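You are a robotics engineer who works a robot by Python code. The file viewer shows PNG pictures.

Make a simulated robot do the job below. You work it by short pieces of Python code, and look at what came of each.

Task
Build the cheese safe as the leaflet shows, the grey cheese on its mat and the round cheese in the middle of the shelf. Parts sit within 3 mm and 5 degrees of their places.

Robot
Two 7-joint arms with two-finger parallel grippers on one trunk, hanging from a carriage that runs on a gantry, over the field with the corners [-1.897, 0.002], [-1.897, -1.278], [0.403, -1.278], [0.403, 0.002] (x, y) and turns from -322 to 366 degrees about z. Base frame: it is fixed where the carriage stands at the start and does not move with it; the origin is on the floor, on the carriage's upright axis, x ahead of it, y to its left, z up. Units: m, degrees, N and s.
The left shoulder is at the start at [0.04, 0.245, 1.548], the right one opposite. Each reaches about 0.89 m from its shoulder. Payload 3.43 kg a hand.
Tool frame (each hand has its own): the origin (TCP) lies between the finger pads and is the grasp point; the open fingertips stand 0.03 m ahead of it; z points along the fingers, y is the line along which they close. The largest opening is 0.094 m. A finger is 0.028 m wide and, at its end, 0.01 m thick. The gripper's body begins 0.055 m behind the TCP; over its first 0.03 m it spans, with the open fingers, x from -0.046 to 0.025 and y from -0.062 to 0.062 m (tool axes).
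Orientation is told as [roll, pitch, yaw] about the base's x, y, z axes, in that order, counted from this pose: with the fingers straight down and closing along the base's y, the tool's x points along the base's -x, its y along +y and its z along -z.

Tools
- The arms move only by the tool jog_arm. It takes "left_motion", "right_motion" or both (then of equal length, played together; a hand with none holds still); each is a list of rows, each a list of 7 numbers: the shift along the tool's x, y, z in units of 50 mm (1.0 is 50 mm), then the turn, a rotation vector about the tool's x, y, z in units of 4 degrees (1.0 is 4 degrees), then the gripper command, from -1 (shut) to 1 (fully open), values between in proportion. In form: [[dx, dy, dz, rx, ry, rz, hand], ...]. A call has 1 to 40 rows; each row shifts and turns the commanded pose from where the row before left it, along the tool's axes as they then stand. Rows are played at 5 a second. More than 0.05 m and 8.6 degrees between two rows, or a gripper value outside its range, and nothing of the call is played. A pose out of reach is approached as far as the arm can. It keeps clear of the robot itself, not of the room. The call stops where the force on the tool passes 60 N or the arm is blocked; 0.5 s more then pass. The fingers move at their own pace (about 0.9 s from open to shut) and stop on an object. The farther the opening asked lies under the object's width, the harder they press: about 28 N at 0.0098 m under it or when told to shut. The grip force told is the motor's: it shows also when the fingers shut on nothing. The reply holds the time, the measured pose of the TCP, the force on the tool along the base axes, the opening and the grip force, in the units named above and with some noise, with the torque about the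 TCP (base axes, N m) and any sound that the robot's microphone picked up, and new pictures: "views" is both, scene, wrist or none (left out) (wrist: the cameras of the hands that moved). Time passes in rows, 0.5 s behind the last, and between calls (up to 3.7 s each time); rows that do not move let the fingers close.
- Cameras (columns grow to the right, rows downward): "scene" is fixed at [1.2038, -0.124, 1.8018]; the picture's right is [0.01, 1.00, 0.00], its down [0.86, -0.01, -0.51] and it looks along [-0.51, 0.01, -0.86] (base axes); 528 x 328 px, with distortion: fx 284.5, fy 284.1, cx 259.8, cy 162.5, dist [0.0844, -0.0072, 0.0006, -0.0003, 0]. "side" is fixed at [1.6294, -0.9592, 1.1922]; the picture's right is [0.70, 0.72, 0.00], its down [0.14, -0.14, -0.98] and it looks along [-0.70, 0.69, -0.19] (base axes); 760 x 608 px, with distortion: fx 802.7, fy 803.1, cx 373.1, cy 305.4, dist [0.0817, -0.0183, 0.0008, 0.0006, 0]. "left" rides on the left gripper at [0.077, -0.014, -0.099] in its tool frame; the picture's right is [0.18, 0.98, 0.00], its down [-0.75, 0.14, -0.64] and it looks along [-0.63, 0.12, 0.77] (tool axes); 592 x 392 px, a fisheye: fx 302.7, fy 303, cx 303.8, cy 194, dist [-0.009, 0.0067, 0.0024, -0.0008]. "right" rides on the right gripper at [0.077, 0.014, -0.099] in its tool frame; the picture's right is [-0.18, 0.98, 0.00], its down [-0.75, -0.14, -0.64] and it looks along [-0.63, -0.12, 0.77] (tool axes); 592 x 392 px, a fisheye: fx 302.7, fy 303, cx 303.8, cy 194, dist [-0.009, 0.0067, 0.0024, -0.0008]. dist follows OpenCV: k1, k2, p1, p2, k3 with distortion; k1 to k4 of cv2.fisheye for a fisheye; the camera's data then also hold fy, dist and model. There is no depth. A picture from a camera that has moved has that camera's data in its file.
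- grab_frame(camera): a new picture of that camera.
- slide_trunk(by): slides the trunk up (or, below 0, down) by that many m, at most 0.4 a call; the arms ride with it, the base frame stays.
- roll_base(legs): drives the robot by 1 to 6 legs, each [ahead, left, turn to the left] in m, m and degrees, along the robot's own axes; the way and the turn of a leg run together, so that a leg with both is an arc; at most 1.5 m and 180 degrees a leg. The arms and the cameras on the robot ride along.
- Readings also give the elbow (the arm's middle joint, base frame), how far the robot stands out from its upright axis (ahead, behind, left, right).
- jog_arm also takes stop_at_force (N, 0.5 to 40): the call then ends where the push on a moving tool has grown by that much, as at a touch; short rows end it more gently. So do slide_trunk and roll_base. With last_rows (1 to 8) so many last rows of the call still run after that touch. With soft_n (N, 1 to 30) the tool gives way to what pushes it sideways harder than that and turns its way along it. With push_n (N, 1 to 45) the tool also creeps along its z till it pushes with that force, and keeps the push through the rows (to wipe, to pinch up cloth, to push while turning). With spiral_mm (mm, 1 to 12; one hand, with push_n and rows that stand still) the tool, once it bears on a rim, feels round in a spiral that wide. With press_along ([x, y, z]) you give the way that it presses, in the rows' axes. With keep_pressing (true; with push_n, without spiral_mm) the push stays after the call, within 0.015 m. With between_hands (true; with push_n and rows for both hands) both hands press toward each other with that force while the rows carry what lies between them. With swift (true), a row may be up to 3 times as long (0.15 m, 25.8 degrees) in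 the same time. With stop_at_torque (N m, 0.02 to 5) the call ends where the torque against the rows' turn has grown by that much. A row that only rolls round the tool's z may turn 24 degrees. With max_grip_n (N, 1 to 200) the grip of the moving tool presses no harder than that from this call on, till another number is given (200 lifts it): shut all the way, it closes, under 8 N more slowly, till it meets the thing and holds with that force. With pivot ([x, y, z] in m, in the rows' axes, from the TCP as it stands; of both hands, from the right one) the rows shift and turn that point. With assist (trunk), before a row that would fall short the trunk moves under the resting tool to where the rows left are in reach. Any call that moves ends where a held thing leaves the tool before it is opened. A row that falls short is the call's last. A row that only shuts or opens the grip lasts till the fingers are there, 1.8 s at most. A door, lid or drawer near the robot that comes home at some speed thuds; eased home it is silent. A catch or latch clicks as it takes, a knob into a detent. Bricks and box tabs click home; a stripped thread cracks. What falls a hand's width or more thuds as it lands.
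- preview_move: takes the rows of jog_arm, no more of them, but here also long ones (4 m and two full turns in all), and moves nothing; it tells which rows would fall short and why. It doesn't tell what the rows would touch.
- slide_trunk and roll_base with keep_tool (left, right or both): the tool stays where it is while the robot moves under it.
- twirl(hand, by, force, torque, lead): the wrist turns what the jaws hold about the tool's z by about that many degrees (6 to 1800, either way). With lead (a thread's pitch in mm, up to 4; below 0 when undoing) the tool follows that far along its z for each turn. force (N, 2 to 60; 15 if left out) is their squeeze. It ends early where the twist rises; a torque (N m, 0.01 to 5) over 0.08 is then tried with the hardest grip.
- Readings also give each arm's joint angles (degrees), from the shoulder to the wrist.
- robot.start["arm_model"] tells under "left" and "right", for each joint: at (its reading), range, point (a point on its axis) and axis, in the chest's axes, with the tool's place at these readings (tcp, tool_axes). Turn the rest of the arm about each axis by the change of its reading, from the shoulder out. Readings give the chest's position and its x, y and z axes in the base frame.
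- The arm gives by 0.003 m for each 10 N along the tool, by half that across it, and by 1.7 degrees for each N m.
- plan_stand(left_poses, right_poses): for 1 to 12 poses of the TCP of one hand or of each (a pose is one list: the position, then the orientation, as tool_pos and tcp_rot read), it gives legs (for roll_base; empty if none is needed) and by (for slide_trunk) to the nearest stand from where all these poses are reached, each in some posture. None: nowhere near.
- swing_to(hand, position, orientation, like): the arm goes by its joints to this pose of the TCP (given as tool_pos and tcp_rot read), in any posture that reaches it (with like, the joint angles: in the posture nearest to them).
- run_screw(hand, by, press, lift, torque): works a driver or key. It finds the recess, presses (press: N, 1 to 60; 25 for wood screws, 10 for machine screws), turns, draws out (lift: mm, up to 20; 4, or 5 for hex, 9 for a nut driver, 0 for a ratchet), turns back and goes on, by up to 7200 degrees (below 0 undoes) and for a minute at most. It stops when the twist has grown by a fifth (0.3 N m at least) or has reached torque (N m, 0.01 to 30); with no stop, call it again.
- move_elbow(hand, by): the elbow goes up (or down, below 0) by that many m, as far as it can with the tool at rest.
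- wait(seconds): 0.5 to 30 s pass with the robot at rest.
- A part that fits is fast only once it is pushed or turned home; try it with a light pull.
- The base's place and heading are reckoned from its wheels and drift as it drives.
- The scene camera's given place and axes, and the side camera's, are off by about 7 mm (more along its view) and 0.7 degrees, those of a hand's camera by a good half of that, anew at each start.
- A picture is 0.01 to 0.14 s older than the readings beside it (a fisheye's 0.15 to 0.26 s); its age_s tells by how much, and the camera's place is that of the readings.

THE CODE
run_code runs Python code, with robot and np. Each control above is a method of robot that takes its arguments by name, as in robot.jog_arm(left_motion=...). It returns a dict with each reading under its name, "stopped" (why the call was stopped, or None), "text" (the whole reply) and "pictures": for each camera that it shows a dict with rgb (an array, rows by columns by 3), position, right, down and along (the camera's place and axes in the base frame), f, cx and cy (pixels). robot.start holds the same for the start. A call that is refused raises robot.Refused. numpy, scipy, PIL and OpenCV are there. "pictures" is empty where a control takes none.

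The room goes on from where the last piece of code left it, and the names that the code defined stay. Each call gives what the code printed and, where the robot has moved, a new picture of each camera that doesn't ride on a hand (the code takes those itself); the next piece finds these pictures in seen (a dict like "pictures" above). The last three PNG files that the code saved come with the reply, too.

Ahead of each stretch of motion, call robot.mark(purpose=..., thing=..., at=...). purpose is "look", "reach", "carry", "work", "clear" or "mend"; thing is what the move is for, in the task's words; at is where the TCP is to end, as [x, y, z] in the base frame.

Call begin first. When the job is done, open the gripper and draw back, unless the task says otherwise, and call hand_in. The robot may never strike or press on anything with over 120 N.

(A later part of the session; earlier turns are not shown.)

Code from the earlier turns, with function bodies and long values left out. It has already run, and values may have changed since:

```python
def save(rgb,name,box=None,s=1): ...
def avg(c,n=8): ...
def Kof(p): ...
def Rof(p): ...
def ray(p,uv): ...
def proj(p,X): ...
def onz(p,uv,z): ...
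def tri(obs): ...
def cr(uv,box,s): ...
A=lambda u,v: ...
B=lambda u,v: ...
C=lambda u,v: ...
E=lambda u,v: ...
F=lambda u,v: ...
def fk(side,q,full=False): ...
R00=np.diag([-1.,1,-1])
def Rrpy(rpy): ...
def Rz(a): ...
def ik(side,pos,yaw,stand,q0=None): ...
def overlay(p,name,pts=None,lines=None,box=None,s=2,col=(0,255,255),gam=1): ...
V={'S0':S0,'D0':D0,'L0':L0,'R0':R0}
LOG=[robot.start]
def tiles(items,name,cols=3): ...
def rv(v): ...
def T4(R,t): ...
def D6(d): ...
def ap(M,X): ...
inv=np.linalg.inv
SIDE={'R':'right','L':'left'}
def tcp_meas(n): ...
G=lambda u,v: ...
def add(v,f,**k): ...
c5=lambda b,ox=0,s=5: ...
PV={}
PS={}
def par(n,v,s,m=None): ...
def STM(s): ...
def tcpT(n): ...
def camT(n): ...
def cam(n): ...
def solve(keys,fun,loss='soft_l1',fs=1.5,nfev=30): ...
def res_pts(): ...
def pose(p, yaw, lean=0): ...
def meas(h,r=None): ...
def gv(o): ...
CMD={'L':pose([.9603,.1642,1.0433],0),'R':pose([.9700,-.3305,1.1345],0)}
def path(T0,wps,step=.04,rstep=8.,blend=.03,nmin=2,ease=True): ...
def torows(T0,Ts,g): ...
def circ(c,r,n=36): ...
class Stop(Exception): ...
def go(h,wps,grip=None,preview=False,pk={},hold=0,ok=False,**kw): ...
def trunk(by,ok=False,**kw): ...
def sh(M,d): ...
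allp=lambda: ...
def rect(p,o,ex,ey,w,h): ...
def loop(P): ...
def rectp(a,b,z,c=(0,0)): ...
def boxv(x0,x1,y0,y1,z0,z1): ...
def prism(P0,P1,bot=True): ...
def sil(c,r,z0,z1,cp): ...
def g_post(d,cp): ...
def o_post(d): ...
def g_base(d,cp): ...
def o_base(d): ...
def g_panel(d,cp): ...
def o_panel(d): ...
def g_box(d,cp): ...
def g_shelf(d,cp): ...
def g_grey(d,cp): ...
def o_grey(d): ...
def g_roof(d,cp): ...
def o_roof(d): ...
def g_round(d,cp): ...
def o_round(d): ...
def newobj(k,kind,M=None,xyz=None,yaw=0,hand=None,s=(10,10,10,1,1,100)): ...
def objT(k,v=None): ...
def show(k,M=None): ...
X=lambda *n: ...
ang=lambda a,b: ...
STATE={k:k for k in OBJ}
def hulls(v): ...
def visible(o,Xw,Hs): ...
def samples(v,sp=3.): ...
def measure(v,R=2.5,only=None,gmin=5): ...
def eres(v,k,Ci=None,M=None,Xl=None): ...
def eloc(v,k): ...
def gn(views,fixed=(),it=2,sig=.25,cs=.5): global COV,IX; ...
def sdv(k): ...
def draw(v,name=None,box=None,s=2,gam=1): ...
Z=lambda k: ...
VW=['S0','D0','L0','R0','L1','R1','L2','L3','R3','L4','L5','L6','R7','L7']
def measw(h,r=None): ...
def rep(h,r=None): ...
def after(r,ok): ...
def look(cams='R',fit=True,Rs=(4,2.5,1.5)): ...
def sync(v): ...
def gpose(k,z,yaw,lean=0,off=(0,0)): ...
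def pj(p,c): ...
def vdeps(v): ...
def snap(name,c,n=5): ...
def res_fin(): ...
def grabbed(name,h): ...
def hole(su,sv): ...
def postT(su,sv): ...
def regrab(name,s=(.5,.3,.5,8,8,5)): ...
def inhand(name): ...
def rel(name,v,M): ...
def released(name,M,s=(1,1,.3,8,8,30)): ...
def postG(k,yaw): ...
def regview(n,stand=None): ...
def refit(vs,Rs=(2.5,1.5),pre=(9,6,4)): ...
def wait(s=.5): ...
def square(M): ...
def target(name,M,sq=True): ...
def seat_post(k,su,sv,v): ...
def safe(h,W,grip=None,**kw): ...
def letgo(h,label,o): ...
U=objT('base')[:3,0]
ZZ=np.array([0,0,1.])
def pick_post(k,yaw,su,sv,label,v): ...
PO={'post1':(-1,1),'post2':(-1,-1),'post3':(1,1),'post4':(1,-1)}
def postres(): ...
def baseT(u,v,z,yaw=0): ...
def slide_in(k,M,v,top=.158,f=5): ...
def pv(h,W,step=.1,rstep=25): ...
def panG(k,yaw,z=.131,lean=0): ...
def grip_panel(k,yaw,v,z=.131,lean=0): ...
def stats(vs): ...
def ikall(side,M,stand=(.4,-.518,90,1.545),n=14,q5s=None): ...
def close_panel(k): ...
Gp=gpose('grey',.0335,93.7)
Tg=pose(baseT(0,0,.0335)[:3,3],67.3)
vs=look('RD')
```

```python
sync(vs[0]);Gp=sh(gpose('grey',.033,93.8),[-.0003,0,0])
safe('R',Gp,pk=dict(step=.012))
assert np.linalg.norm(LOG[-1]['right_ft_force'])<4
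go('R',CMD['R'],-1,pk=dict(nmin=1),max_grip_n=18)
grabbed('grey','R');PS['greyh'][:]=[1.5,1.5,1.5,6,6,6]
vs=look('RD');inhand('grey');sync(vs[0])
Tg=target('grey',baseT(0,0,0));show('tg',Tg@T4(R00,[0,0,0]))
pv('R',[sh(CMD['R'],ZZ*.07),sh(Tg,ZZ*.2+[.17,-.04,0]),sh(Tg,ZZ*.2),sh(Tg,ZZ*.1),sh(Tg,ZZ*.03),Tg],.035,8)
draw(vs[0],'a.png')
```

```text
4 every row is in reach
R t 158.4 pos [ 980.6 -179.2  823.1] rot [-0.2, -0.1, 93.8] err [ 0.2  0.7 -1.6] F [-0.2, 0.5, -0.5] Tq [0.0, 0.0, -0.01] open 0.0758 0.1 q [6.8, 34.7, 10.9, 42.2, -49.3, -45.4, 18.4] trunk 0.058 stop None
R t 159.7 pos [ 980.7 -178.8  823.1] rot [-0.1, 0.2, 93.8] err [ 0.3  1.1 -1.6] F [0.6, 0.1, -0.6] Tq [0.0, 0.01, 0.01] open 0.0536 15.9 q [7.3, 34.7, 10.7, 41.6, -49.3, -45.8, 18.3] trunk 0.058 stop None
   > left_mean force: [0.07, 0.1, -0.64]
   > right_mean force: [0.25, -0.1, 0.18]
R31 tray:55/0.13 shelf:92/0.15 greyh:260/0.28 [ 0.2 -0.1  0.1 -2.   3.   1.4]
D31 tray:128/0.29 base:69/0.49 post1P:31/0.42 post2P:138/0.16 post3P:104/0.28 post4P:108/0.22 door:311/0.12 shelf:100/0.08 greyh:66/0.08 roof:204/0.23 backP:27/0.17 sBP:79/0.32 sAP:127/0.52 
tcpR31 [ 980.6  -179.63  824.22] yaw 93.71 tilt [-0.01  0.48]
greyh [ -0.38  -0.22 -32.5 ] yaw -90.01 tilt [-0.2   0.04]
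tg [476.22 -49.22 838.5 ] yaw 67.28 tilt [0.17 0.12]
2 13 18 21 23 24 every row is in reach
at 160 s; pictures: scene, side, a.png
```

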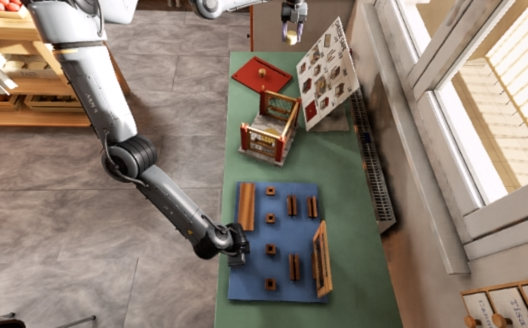

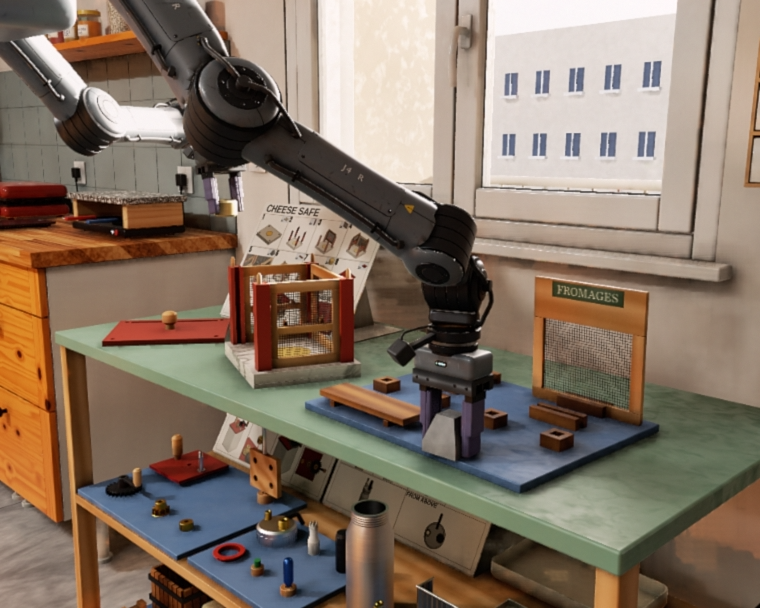

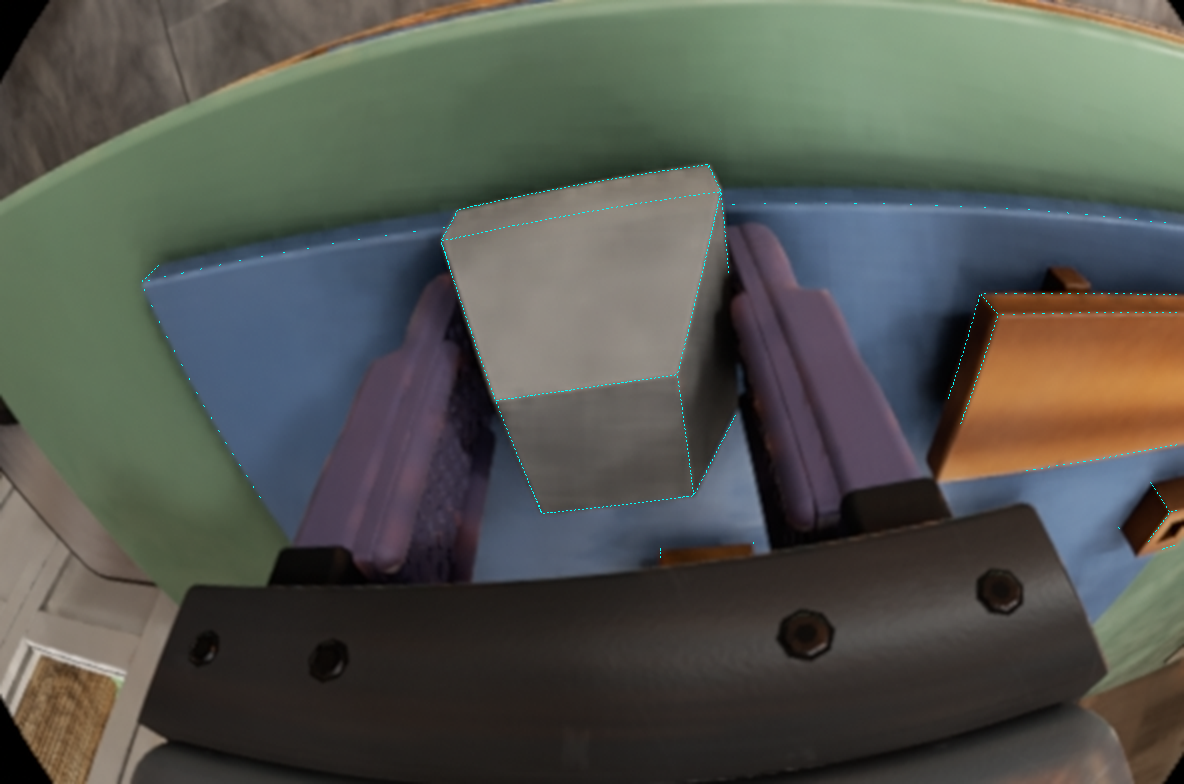

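```python
robot.mark(purpose='carry',thing='grey cheese',at=list(Tg[:3,3]))
safe('R',[sh(CMD['R'],ZZ*.07),sh(Tg,ZZ*.2+[.19,-.04,0]),sh(Tg,ZZ*.2),sh(Tg,ZZ*.055)],pk=dict(step=.035,blend=.03));wait()
regrab('grey',(.3,.2,.3,4,10,4))
vs=look('RD');inhand('grey');rel('grey',vs[0],baseT(0,0,0));show('base')
def joints(h):
    rd=LOG[-1];Cm=T4(np.array(rd['chest axes']).T,rd['chest position']);return ap(Cm,fk(SIDE[h],rd[SIDE[h]+'_joint angles'],True)[2])
print(ap(inv(objT('base')),joints('R'))[3:])
draw(vs[0],'a.png');draw(vs[1],'b.png',(140,140,390,395),4)
```

```text
24 every row is in reach
R t 165.0 pos [474.9 -51.5 894.3] rot [0.5, 0.0, 67.3] err [-1.3 -2.2  0.8] F [0.0, 0.4, -1.4] Tq [-0.01, 0.0, 0.01] open 0.0534 16.2 q [55.1, 11.3, -94.3, 57.7, -60.7, -22.3, 154.4] trunk 0.058 stop None
R32 base:79/0.16 post2P:14/0.07 post4P:178/0.30 greyhh:240/0.18 sBP:125/0.29 sAP:105/0.27 [ 0.5  0.  -0.2 -0.8 -1.9 -1.3]
D32 tray:164/0.27 base:70/0.42 post2P:119/0.17 post3P:105/0.27 post4P:108/0.22 door:312/0.12 shelf:117/0.08 roof:205/0.24 backP:10/0.33 sBP:21/0.13 sAP:125/0.49 
tcpR32 [474.29 -52.14 894.99] yaw 67.38 tilt [ 0.39 -0.26]
greyhh [ -0.31  -0.31 -32.34] yaw -89.86 tilt [-0.39  0.06]
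rel grey [-0.85 -3.1  56.66] yaw 0.22 tilt [ 0.33 -0.45]
base [476.17 -49.82 805.99] yaw -22.69 tilt [ 0.05 -0.05]
[[ 0.2481 -0.0604  0.489 ]
 [ 0.0143  0.0252  0.3508]
 [ 0.0011 -0.0014  0.2785]
 [ 0.0008 -0.0014  0.2235]]
at 166 s; pictures: scene, side, a.png, b.png
```

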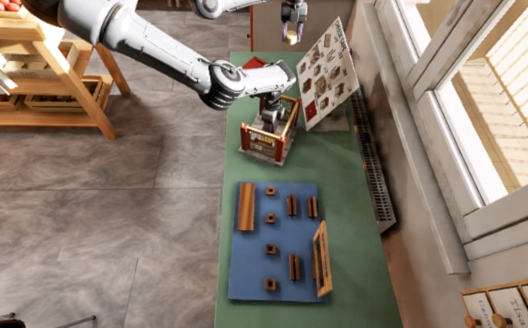

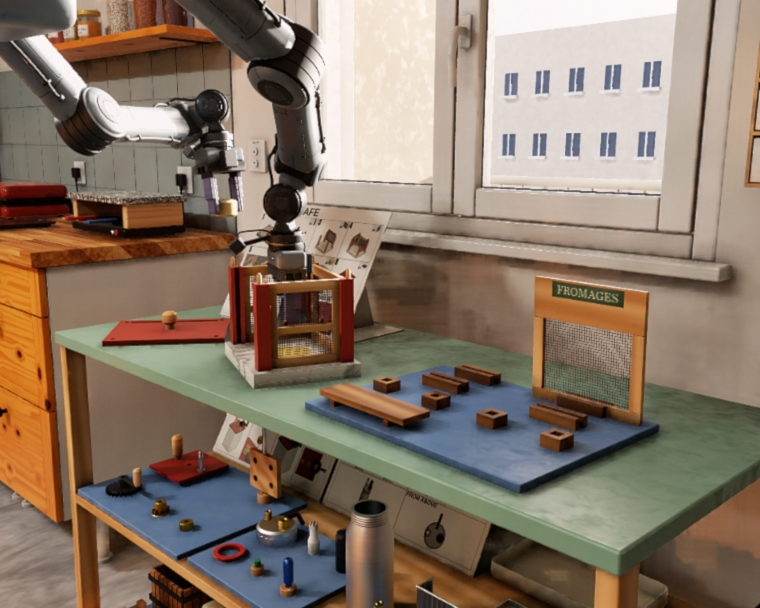

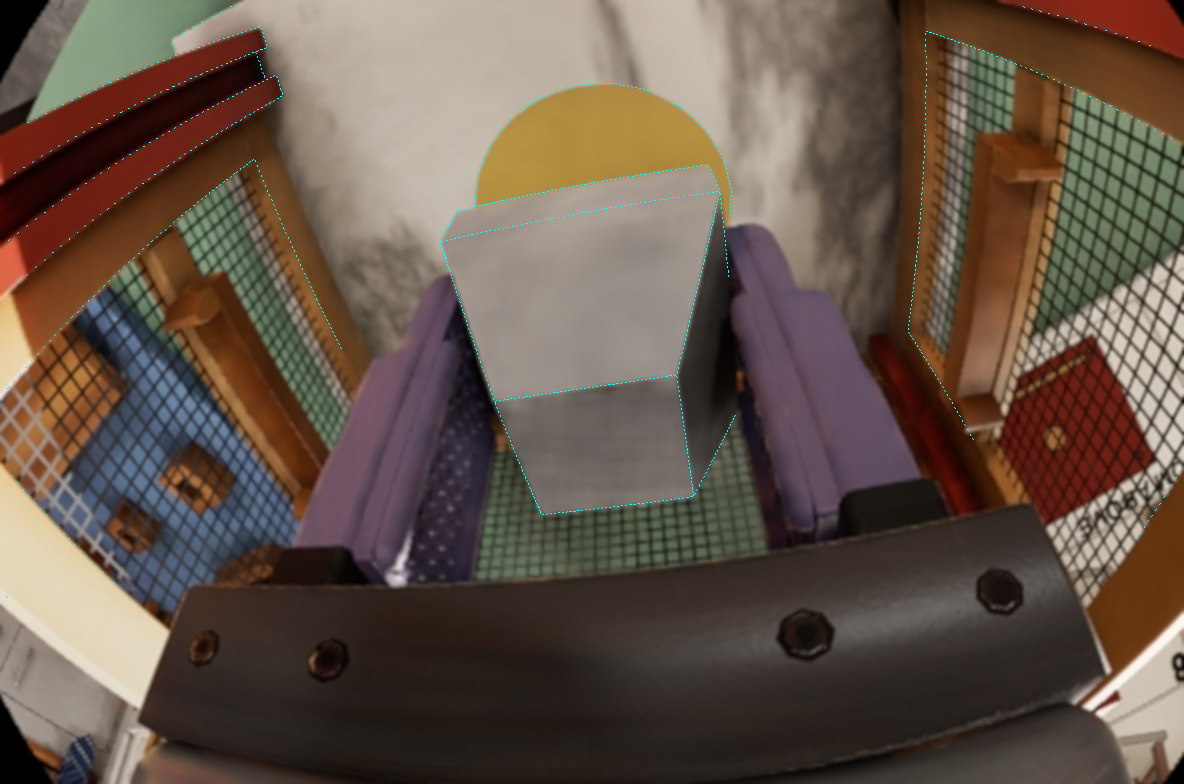

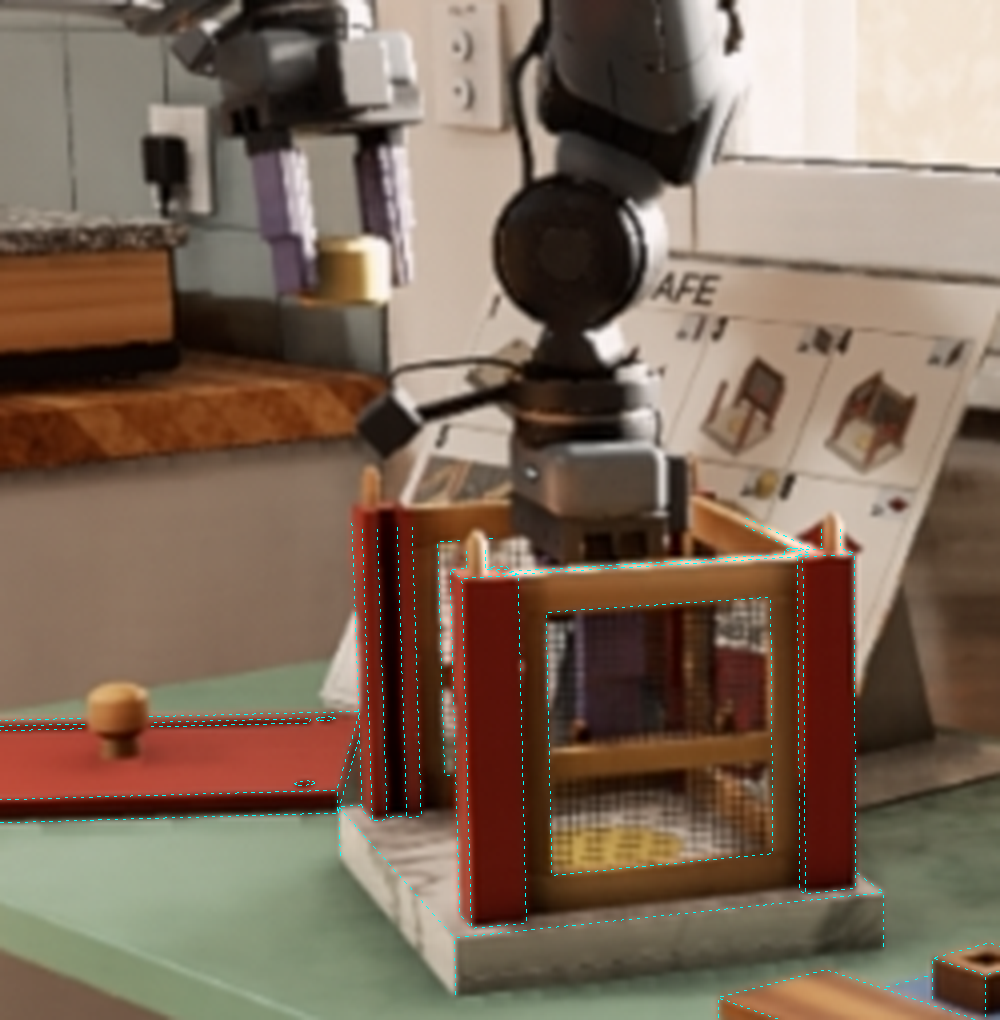

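```python
sync(vs[0]);Tg=target('grey',baseT(0,0,0))
safe('R',[sh(Tg,ZZ*.025),sh(Tg,-ZZ*.003)],pk=dict(step=.0055,blend=.005),stop_at_force=3.5,ok=True)
regrab('grey',(.3,.2,.5,4,10,4))
vs=look('R');inhand('grey');rel('grey',vs[0],baseT(0,0,0));draw(vs[0],'a.png')
```

```text
13 every row is in reach
R t 168.8 pos [477.  -49.  837.7] rot [-0.3, 0.3, 67.4] err [0.8 0.3 2.4] F [1.2, -0.3, 0.7] Tq [0.0, 0.0, 0.04] open 0.0534 15.7 q [50.8, 3.5, -96.3, 39.2, -53.9, -17.5, 144.8] trunk 0.058 stop stopped in row 13 (right hand): the force on the tool changed by as much as was asked; the commanded pose now lies on the row's line, as far along as the tool got
   > stopped in row 13 (right hand): the force on the tool changed by as much as was asked; the commanded pose now lies on the row's line, as far along as the tool got
R33 base:85/0.19 post2P:4/0.10 post4P:89/0.30 greyhhh:233/0.17 backP:31/0.78 sBP:74/0.15 sAP:59/0.23 [ 0.5  0.6 -0.6 -0.1  1.5 -1.3]
tcpR33 [476.35 -49.58 838.2 ] yaw 67.39 tilt [-0.08  0.51]
greyhhh [ -0.24  -0.27 -32.45] yaw -89.84 tilt [-0.37 -0.06]
rel grey [ 0.51 -0.   -0.21] yaw 0.26 tilt [-0.27  0.09]
at 169 s; pictures: scene, side, a.png
```

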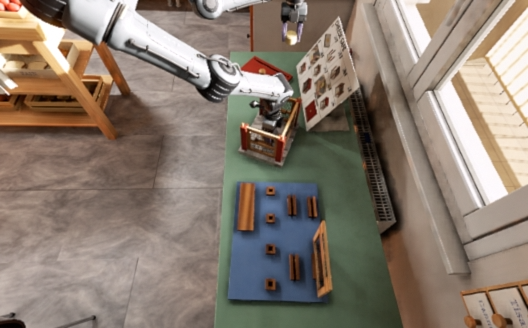

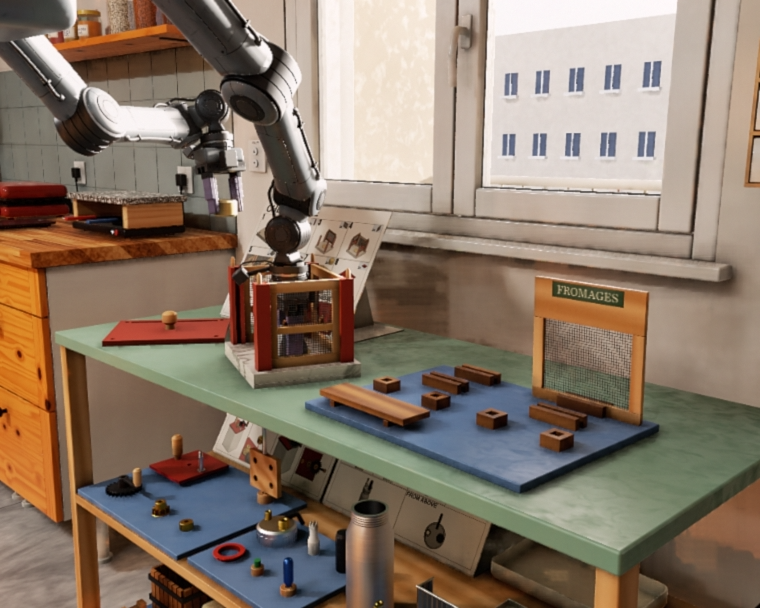

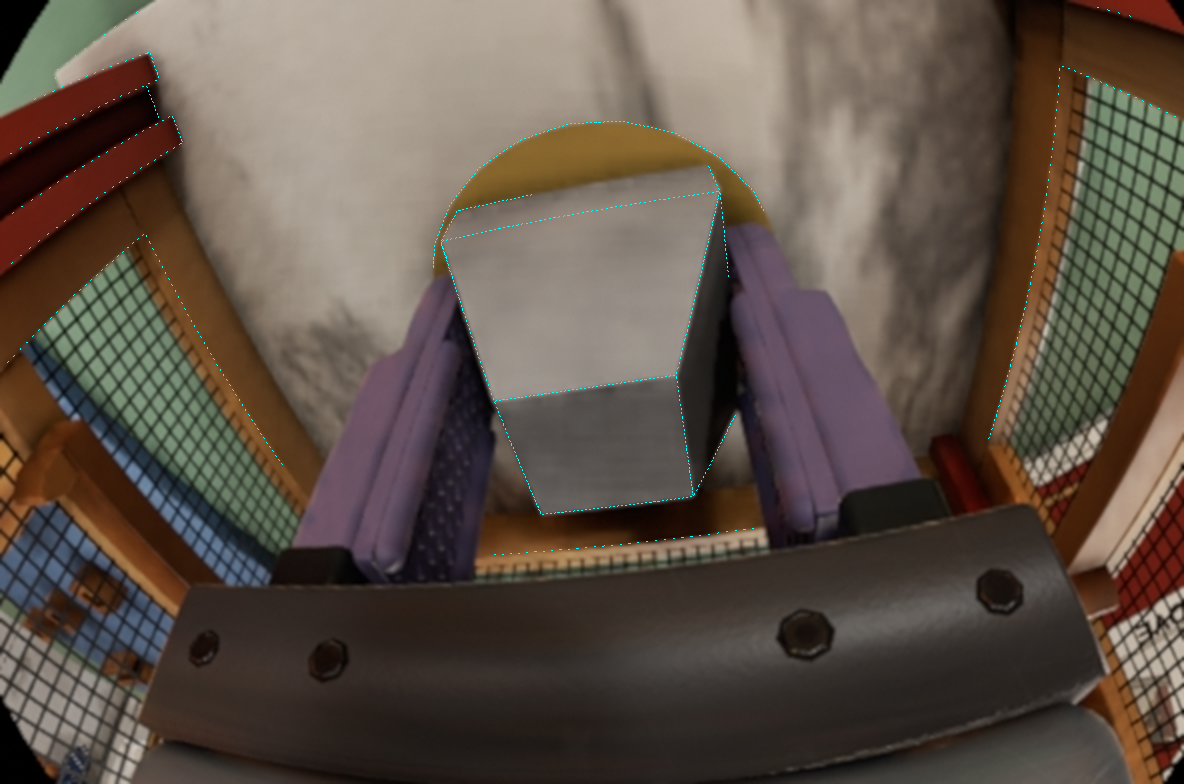

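```python
sync(vs[0])
Mg=objT(STATE['grey'],vs[0]);letgo('R','grey cheese',.076);released('grey',Mg,(1,1,.3,2,2,20))
Gp=gpose('shelf',.016,-2.1)
robot.mark(purpose='reach',thing='shelf',at=list(Gp[:3,3]))
safe('R',[sh(CMD['R'],ZZ*.2),sh(CMD['R'],ZZ*.2+U*.06),sh(Gp,ZZ*.19+[-.04,0.01,0]),sh(Gp,ZZ*.035)],pk=dict(step=.04,blend=.03));wait()
vs=look('RD');show('shelf');print(PV['dshelf']);print((gpose('shelf',.016,-2.1)[:3,3]-tcpT(vs[0])[:3,3])*1000)
draw(vs[0],'a.png')
ln=[(ap(baseT(0,0,0),[s*u,v0,z0]),ap(baseT(0,0,0),[s*u,v1,z1])) for s in(-1,1) for u in(.085,.096) for v0,z0,v1,z1 in[(-.029,.07,.029,.07),(-.029,.07,-.031,.078),(.029,.07,.031,.078)]]
overlay(cam('R32'),'b.png',lines=ln)
```

```text
R t 169.7 pos [477.  -49.1 837.6] rot [-0.3, 0.3, 67.4] err [ 0.6  0.4 -0.6] F [0.8, 0.9, -0.1] Tq [-0.03, 0.01, 0.02] open 0.0756 0.0 q [50.8, 3.5, -96.3, 39.2, -53.9, -17.5, 144.8] trunk 0.058 stop None
   > left_mean force: [0.02, 0.25, -0.98]
   > right_mean force: [0.26, -0.3, 0.12]
21 every row is in reach
R t 176.7 pos [ 800.8 -146.3  861.3] rot [0.2, 0.2, -2.0] err [ 0.5  2.2 -1. ] F [0.2, 0.3, 0.0] Tq [0.0, 0.01, -0.01] open 0.0756 0.0 q [-1.3, -2.6, 25.8, 81.4, 8.0, -78.9, 58.2] trunk 0.058 stop None
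R34 tray:35/0.28 door:26/0.15 shelf:128/0.23 [-0.6 -0.4 -0.1  0.5 -0.5  2. ]
D34 tray:159/0.25 base:51/0.39 post2P:136/0.16 post4P:109/0.21 door:311/0.13 shelf:109/0.09 roof:205/0.24 sBP:31/0.15 sAP:73/0.53 
tcpR34 [ 801.69 -147.13  861.59] yaw -2.08 tilt [ 0.12 -0.23]
shelf [ 800.31 -148.45  811.26] yaw -2.13 tilt [-0.02 -0.05]
[93.1744 27.7301  8.9436]
[ -1.3906  -1.3321 -34.3271]
at 177 s; pictures: scene, side, a.png, b.png
```

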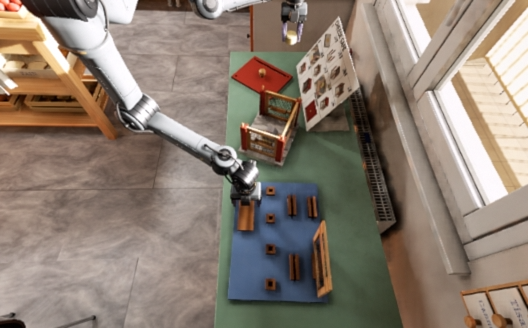

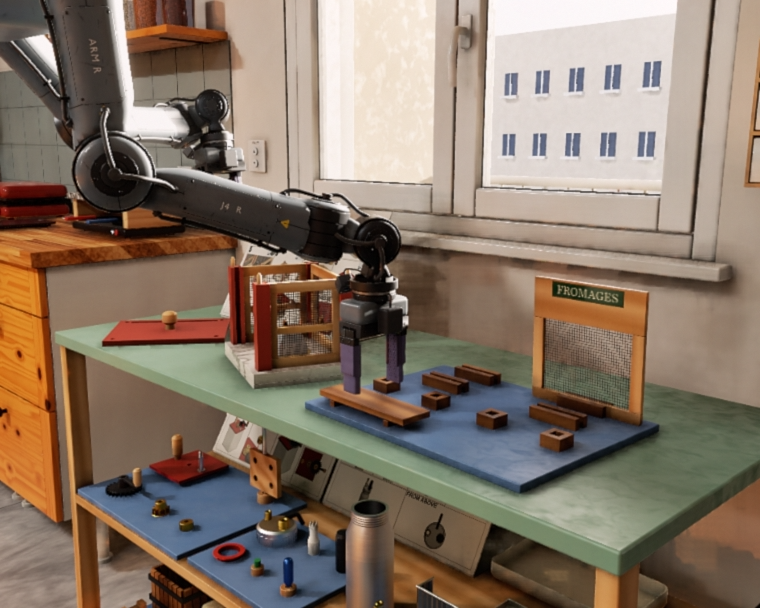

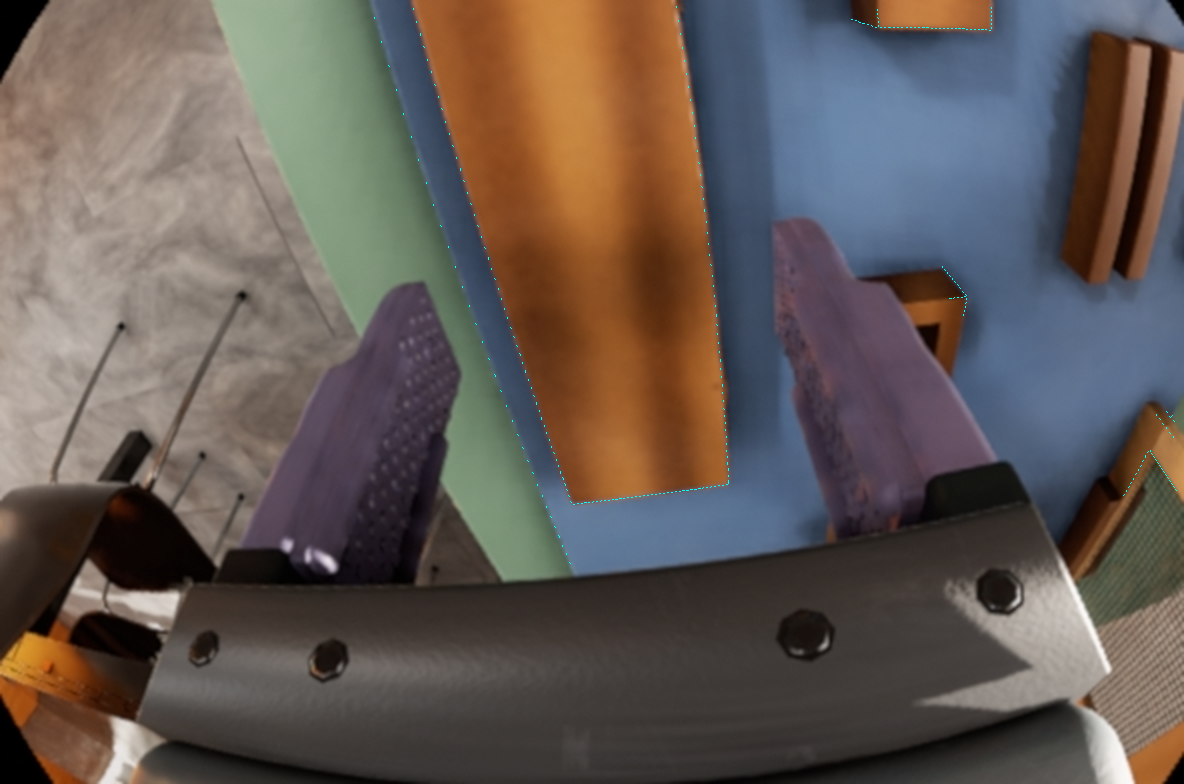

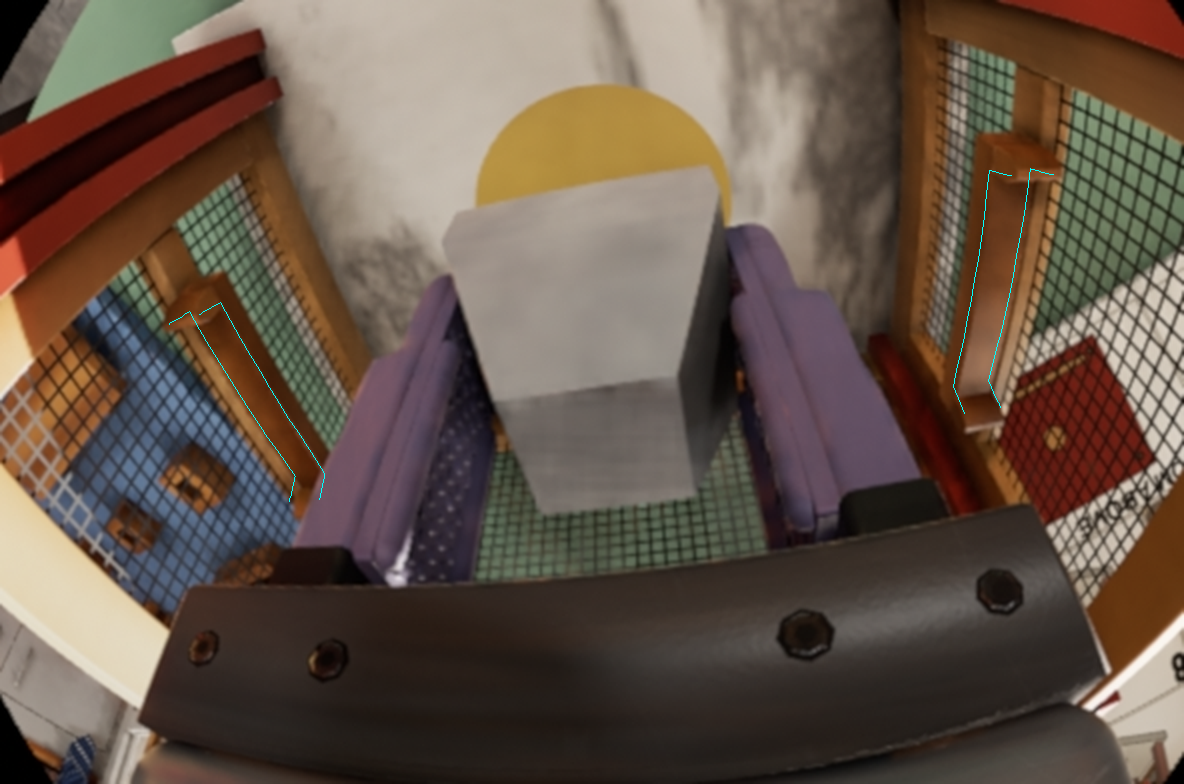

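```python
sync(vs[0]);Gp=sh(gpose('shelf',.016,-2.13),[0,.0003,0])
safe('R',Gp,pk=dict(step=.015))
go('R',CMD['R'],-1,pk=dict(nmin=1),max_grip_n=200)
assert .05<LOG[-1]['right_opening']<.058
grabbed('shelf','R');PS['shelfh'][:]=[1.5,1.5,1.5,5,5,5]
vs=look('RD');inhand('shelf');sync(vs[0])
MSH=lambda:baseT(0,0,.079)
Tg=target('shelf',MSH())
robot.mark(purpose='carry',thing='shelf',at=list(Tg[:3,3]))
safe('R',[sh(CMD['R'],ZZ*.1),sh(Tg,ZZ*.13+U*.25),sh(Tg,ZZ*.13),sh(Tg,ZZ*.098)],pk=dict(step=.035,blend=.025));wait()
regrab('shelf',(.2,.2,.3,3,8,2))
vs=look('RDS');inhand('shelf');rel('shelf',vs[0],MSH());rel('grey',vs[0],baseT(0,0,0))
rel('sA',vs[0],baseT(.1,0,0));rel('sB',vs[0],baseT(-.1,0,0))
draw(vs[0],'a.png');draw(vs[1],'b.png',(215,200,375,395),6)
```

```text
4 every row is in reach
R t 178.2 pos [ 801.6 -148.3  828.1] rot [0.2, 0.2, -2.0] err [ 1.3 -0.1  0.8] F [0.8, 0.6, 0.4] Tq [0.01, -0.03, 0.01] open 0.0756 0.1 q [0.5, -2.5, 26.8, 74.0, 7.5, -73.1, 58.0] trunk 0.058 stop None
R t 179.4 pos [ 801.8 -148.2  828.4] rot [0.2, 0.1, -2.0] err [ 1.5 -0.   1.1] F [-0.3, -0.2, 1.0] Tq [-0.03, 0.0, -0.03] open 0.055 28.3 q [0.4, -2.4, 26.7, 74.1, 7.6, -73.1, 58.0] trunk 0.058 stop None
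   > left_mean force: [0.25, 0.07, -0.56]
   > right_mean force: [0.05, 0.19, -0.11]
R35 tray:17/0.21 door:5/0.11 shelfh:70/0.08 [ 1.6  0.3  0.3 -0.1  0.6  0.9]
D35 tray:157/0.26 base:53/0.46 post2P:118/0.16 post4P:105/0.19 door:312/0.13 shelfh:93/0.10 roof:205/0.23 sBP:18/0.10 sAP:42/0.41 
tcpR35 [ 800.48 -148.59  827.66] yaw -2.06 tilt [ 0.14 -0.21]
shelfh [  0.12  -0.24 -16.39] yaw -0.12 tilt [-0.16  0.01]
17 every row is in reach
R t 183.3 pos [476.1 -50.  998.2] rot [0.2, 0.1, -22.9] err [-0.1 -0.2 -1.1] F [0.4, 0.0, -0.5] Tq [-0.03, 0.07, 0.0] open 0.055 27.8 q [12.5, -2.8, -27.8, 86.0, 23.0, -98.8, 117.9] trunk 0.058 stop None
R36 tray:44/0.16 post2P:45/0.11 post4P:11/0.26 shelfhh:69/0.39 backP:114/0.26 sAP:29/0.17 [ 1.  -0.4 -0.9 -0.2  2.6  0.2]
D36 tray:175/0.22 base:68/0.52 post1P:13/0.34 post2P:138/0.17 post3P:104/0.31 post4P:108/0.18 door:312/0.14 shelfhh:50/0.25 roof:205/0.24 backP:23/0.22 sBP:50/0.22 sAP:125/0.49 
S36 tray:113/0.12 base:47/0.30 post1P:37/0.37 post2P:6/0.31 post3P:34/0.22 post4P:33/0.41 door:106/0.14 shelfhh:26/0.38 greyP:13/0.28 backP:58/0.30 sBP:12/0.38 sAP:46/0.24 
tcpR36 [474.73 -49.87 998.76] yaw -22.95 tilt [ 0.15 -0.18]
shelfhh [  0.16  -0.09 -16.46] yaw -0.07 tilt [-0.11  0.06]
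rel shelf [-1.41 -0.37 97.35] yaw -0.31 tilt [ 0.02 -0.02]
rel grey [ 0.78  0.34 -0.21] yaw 0.17 tilt [-0.27  0.1 ]
rel sA [-1.13  1.4   0.04] yaw -90.10 tilt [0.05 0.06]
rel sB [-0.57  0.66 -0.26] yaw 90.14 tilt [0.01 0.06]
at 184 s; pictures: scene, side, a.png, b.png
```

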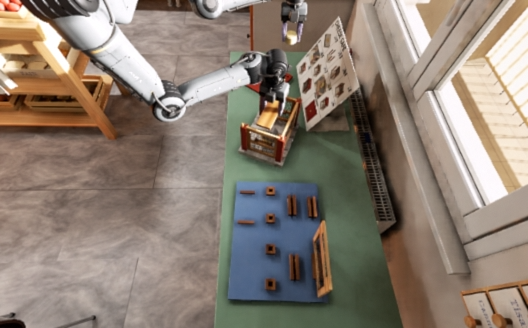

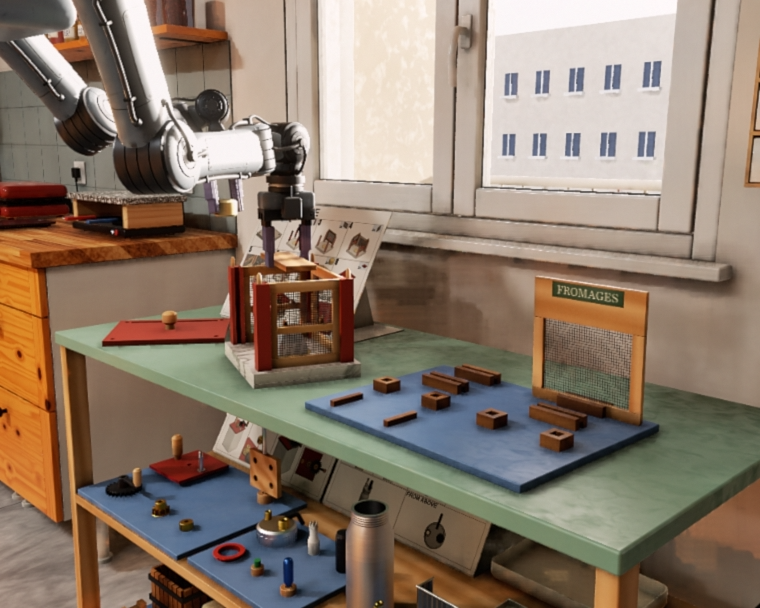

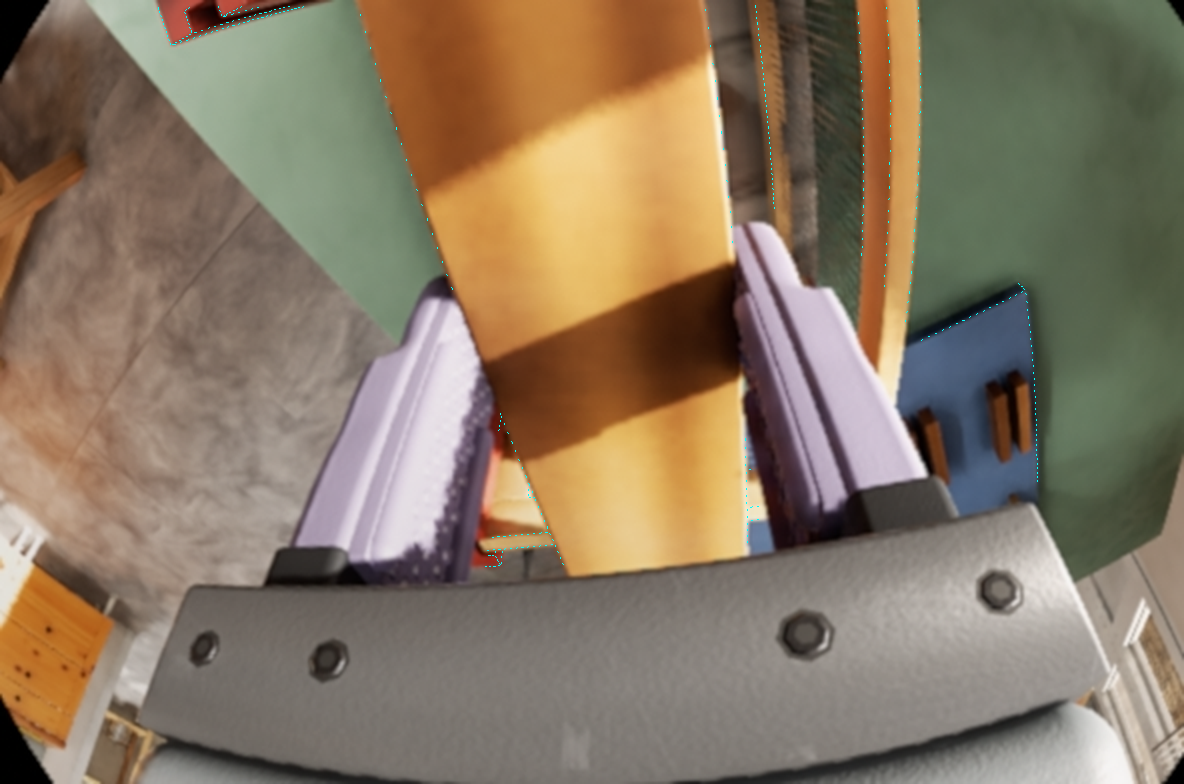

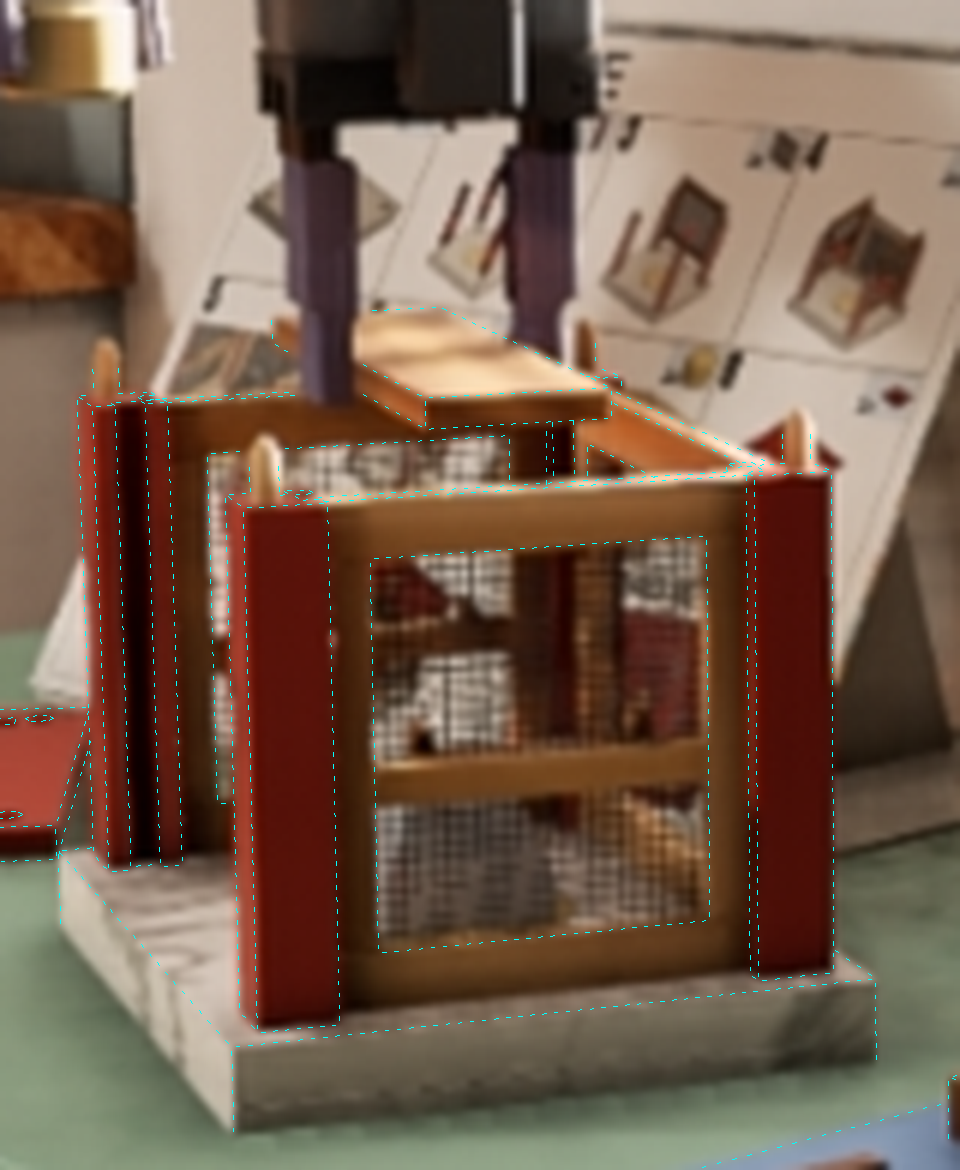

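```python
sync(vs[0]);Tg=target('shelf',baseT(-.0003,.0006,.079))
safe('R',[sh(Tg,ZZ*.088),sh(Tg,-ZZ*.004)],pk=dict(step=.006,blend=.004),stop_at_force=3.5,ok=True)
regrab('shelf',(.3,.2,.5,3,15,2))
vs=look('RD');inhand('shelf');rel('shelf',vs[0],MSH());draw(vs[0],'a.png');overlay(V[vs[1]],'b.png',box=(215,200,375,395),s=6,gam=.7)
```

```text
19 every row is in reach
R t 188.5 pos [477.  -48.  904.5] rot [0.1, 0.2, -22.5] err [1.  1.3 7.1] F [1.3, -0.1, -0.4] Tq [-0.03, -0.11, 0.05] open 0.055 27.8 q [11.9, -7.8, -21.4, 69.1, 20.9, -82.4, 114.3] trunk 0.058 stop stopped in row 19 (right hand): the force on the tool changed by as much as was asked; the commanded pose now lies on the row's line, as far along as the tool got
   > stopped in row 19 (right hand): the force on the tool changed by as much as was asked; the commanded pose now lies on the row's line, as far along as the tool got
R37 base:36/0.25 post2P:98/0.92 shelfhhh:70/0.18 backP:65/0.52 sAP:13/0.24 [ 1.3 -1.8  0.6 -8.4  5.5  8.4]
D37 tray:175/0.21 base:70/0.39 post2P:137/0.17 post3P:105/0.28 post4P:108/0.17 door:311/0.14 roof:204/0.24 backP:7/0.40 sBP:24/0.13 sAP:122/0.50 
tcpR37 [474.61 -49.12 903.84] yaw -22.96 tilt [ 0.21 -0.71]
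shelfhhh [  0.16  -0.21 -16.32] yaw -0.12 tilt [-0.15  0.07]
rel shelf [-1.78  0.21  2.57] yaw -0.37 tilt [ 0.26 -0.48]
at 188 s; pictures: scene, side, a.png, b.png
```

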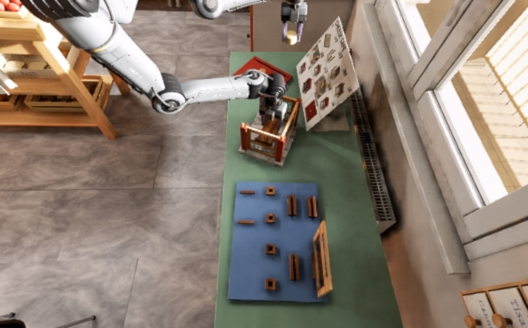

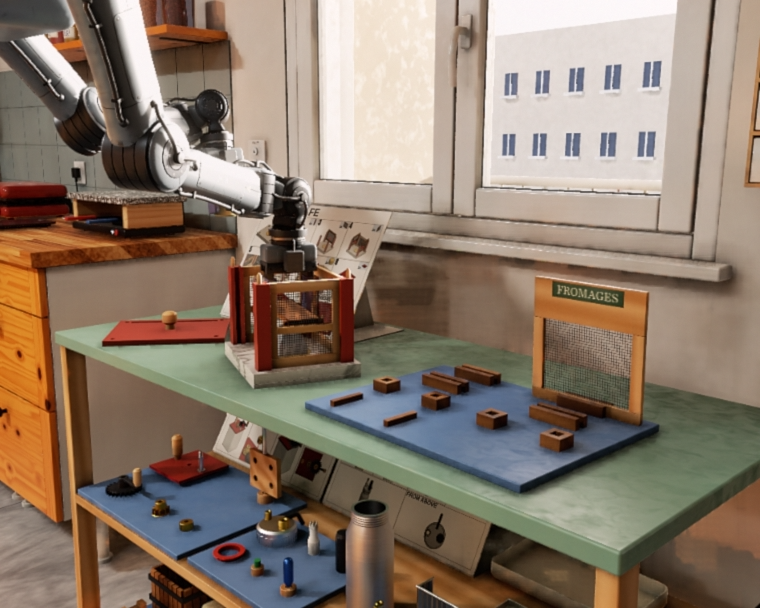

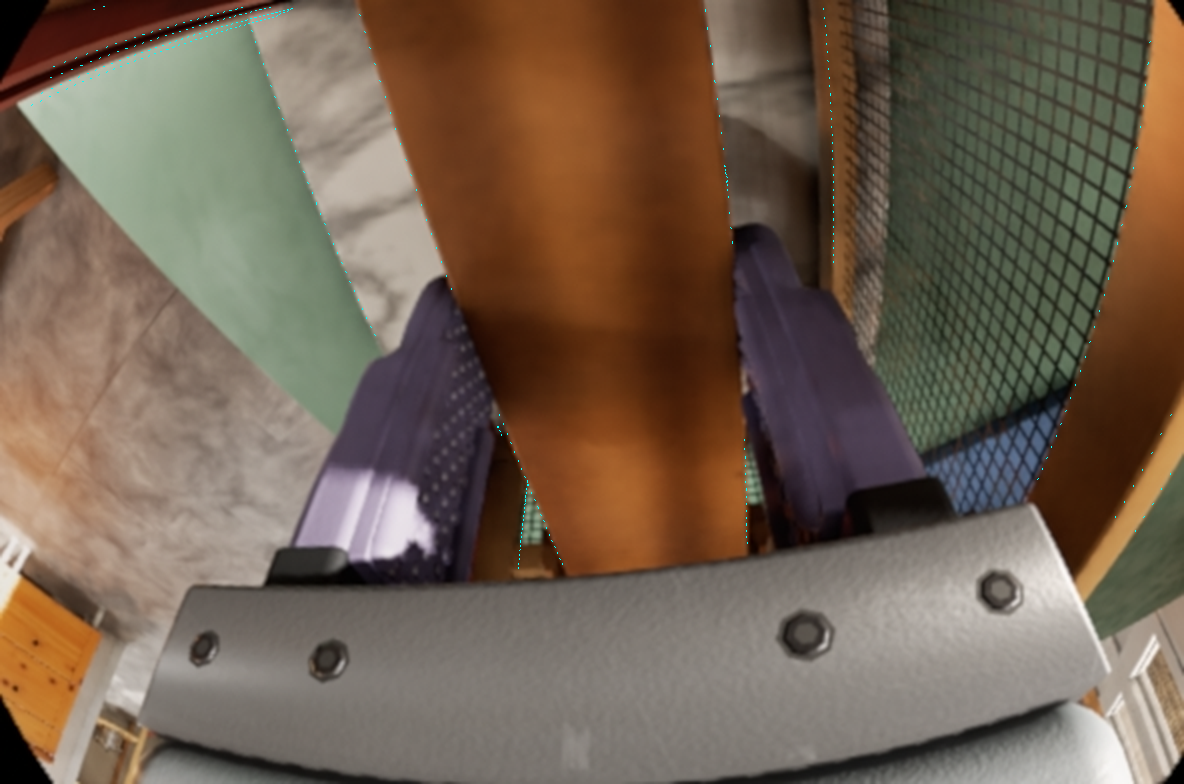

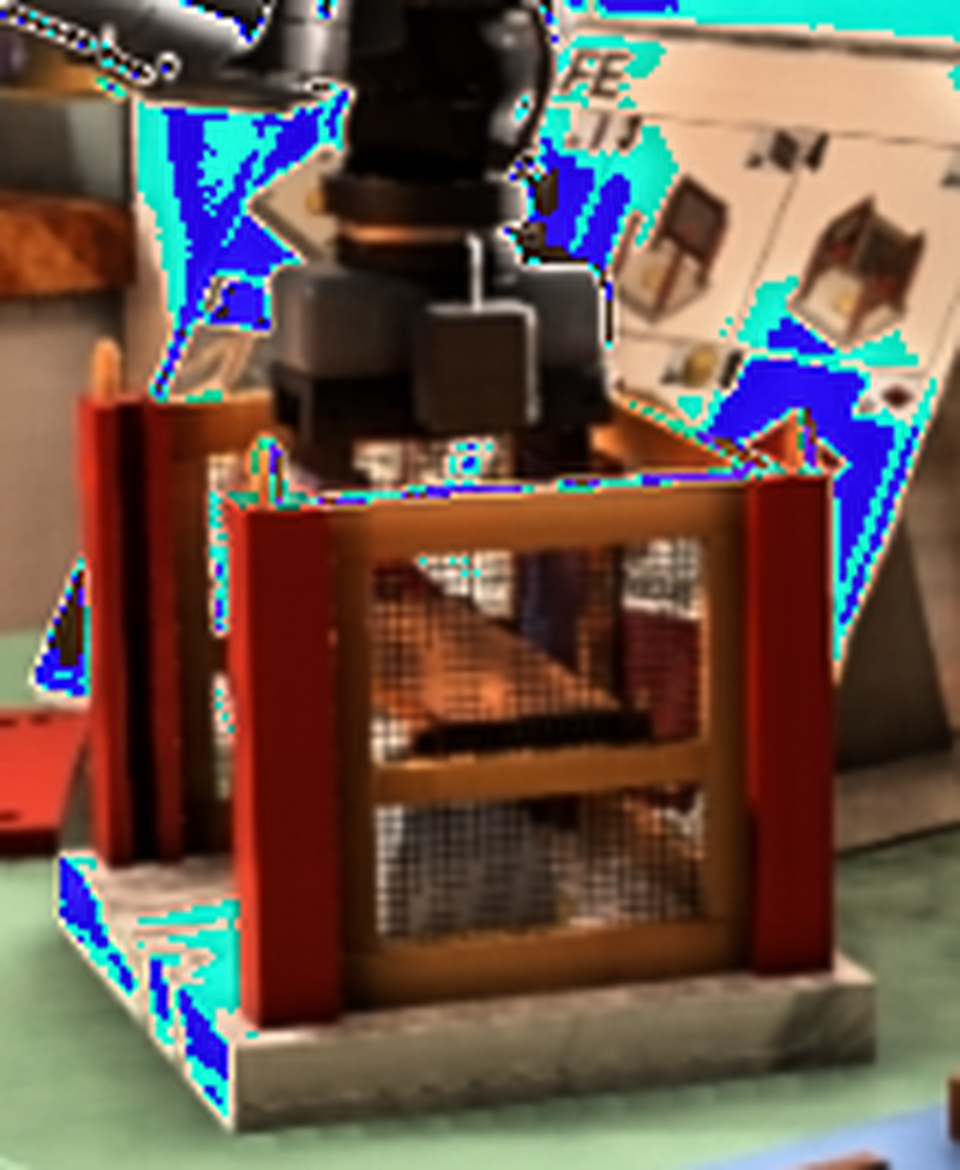

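```python
VW.remove('R37');VW.remove('D37');PV['vR37'][:]=0;gn(VW)
def cam(n):
    M=camT(n);p=dict(V[n]);a=PV['int'+n[0]];p.update(position=M[:3,3],right=M[:3,0],down=M[:3,1],along=M[:3,2],f32=V[n]['raw'],cx=p['cx']+a[1],cy=p['cy']+a[2],f=p['f']*(1+a[0]*1e-3),fy=p['fy']*(1+a[0]*1e-3));return p
def rectv(n,M,o,ex,ey,ppm=10,gam=.7,grid=(None,None)):
    im=rect(cam(n),ap(M,np.array(o)/1000),M[:3,:3]@ex/1000,M[:3,:3]@ey/1000,int(np.linalg.norm(ex)*ppm),int(np.linalg.norm(ey)*ppm))
    return (255*(im/255.)**gam).astype(np.uint8)
Bm=objT('base')
ims=[rectv(n,Bm,[u,-50,95],[0,100,0],[0,0,-40]) for n,u in [('D36',93),('D37',93),('D37',104)]]
ims.append(rectv('D26',objT('sBhh','D26'),[-50,-15,95],[100,0,0],[0,0,-40]))
for im in ims:
    for z in (60,70,80): im[(95-z)*10,::12]=[0,255,255]
    for v in(-28,28): im[::12,(50+v)*10]=[0,255,255]
save(np.vstack([np.hstack(ims[:2]),np.hstack(ims[2:])]),'a.png')
```

```text
at 188 s; pictures: a.png
```

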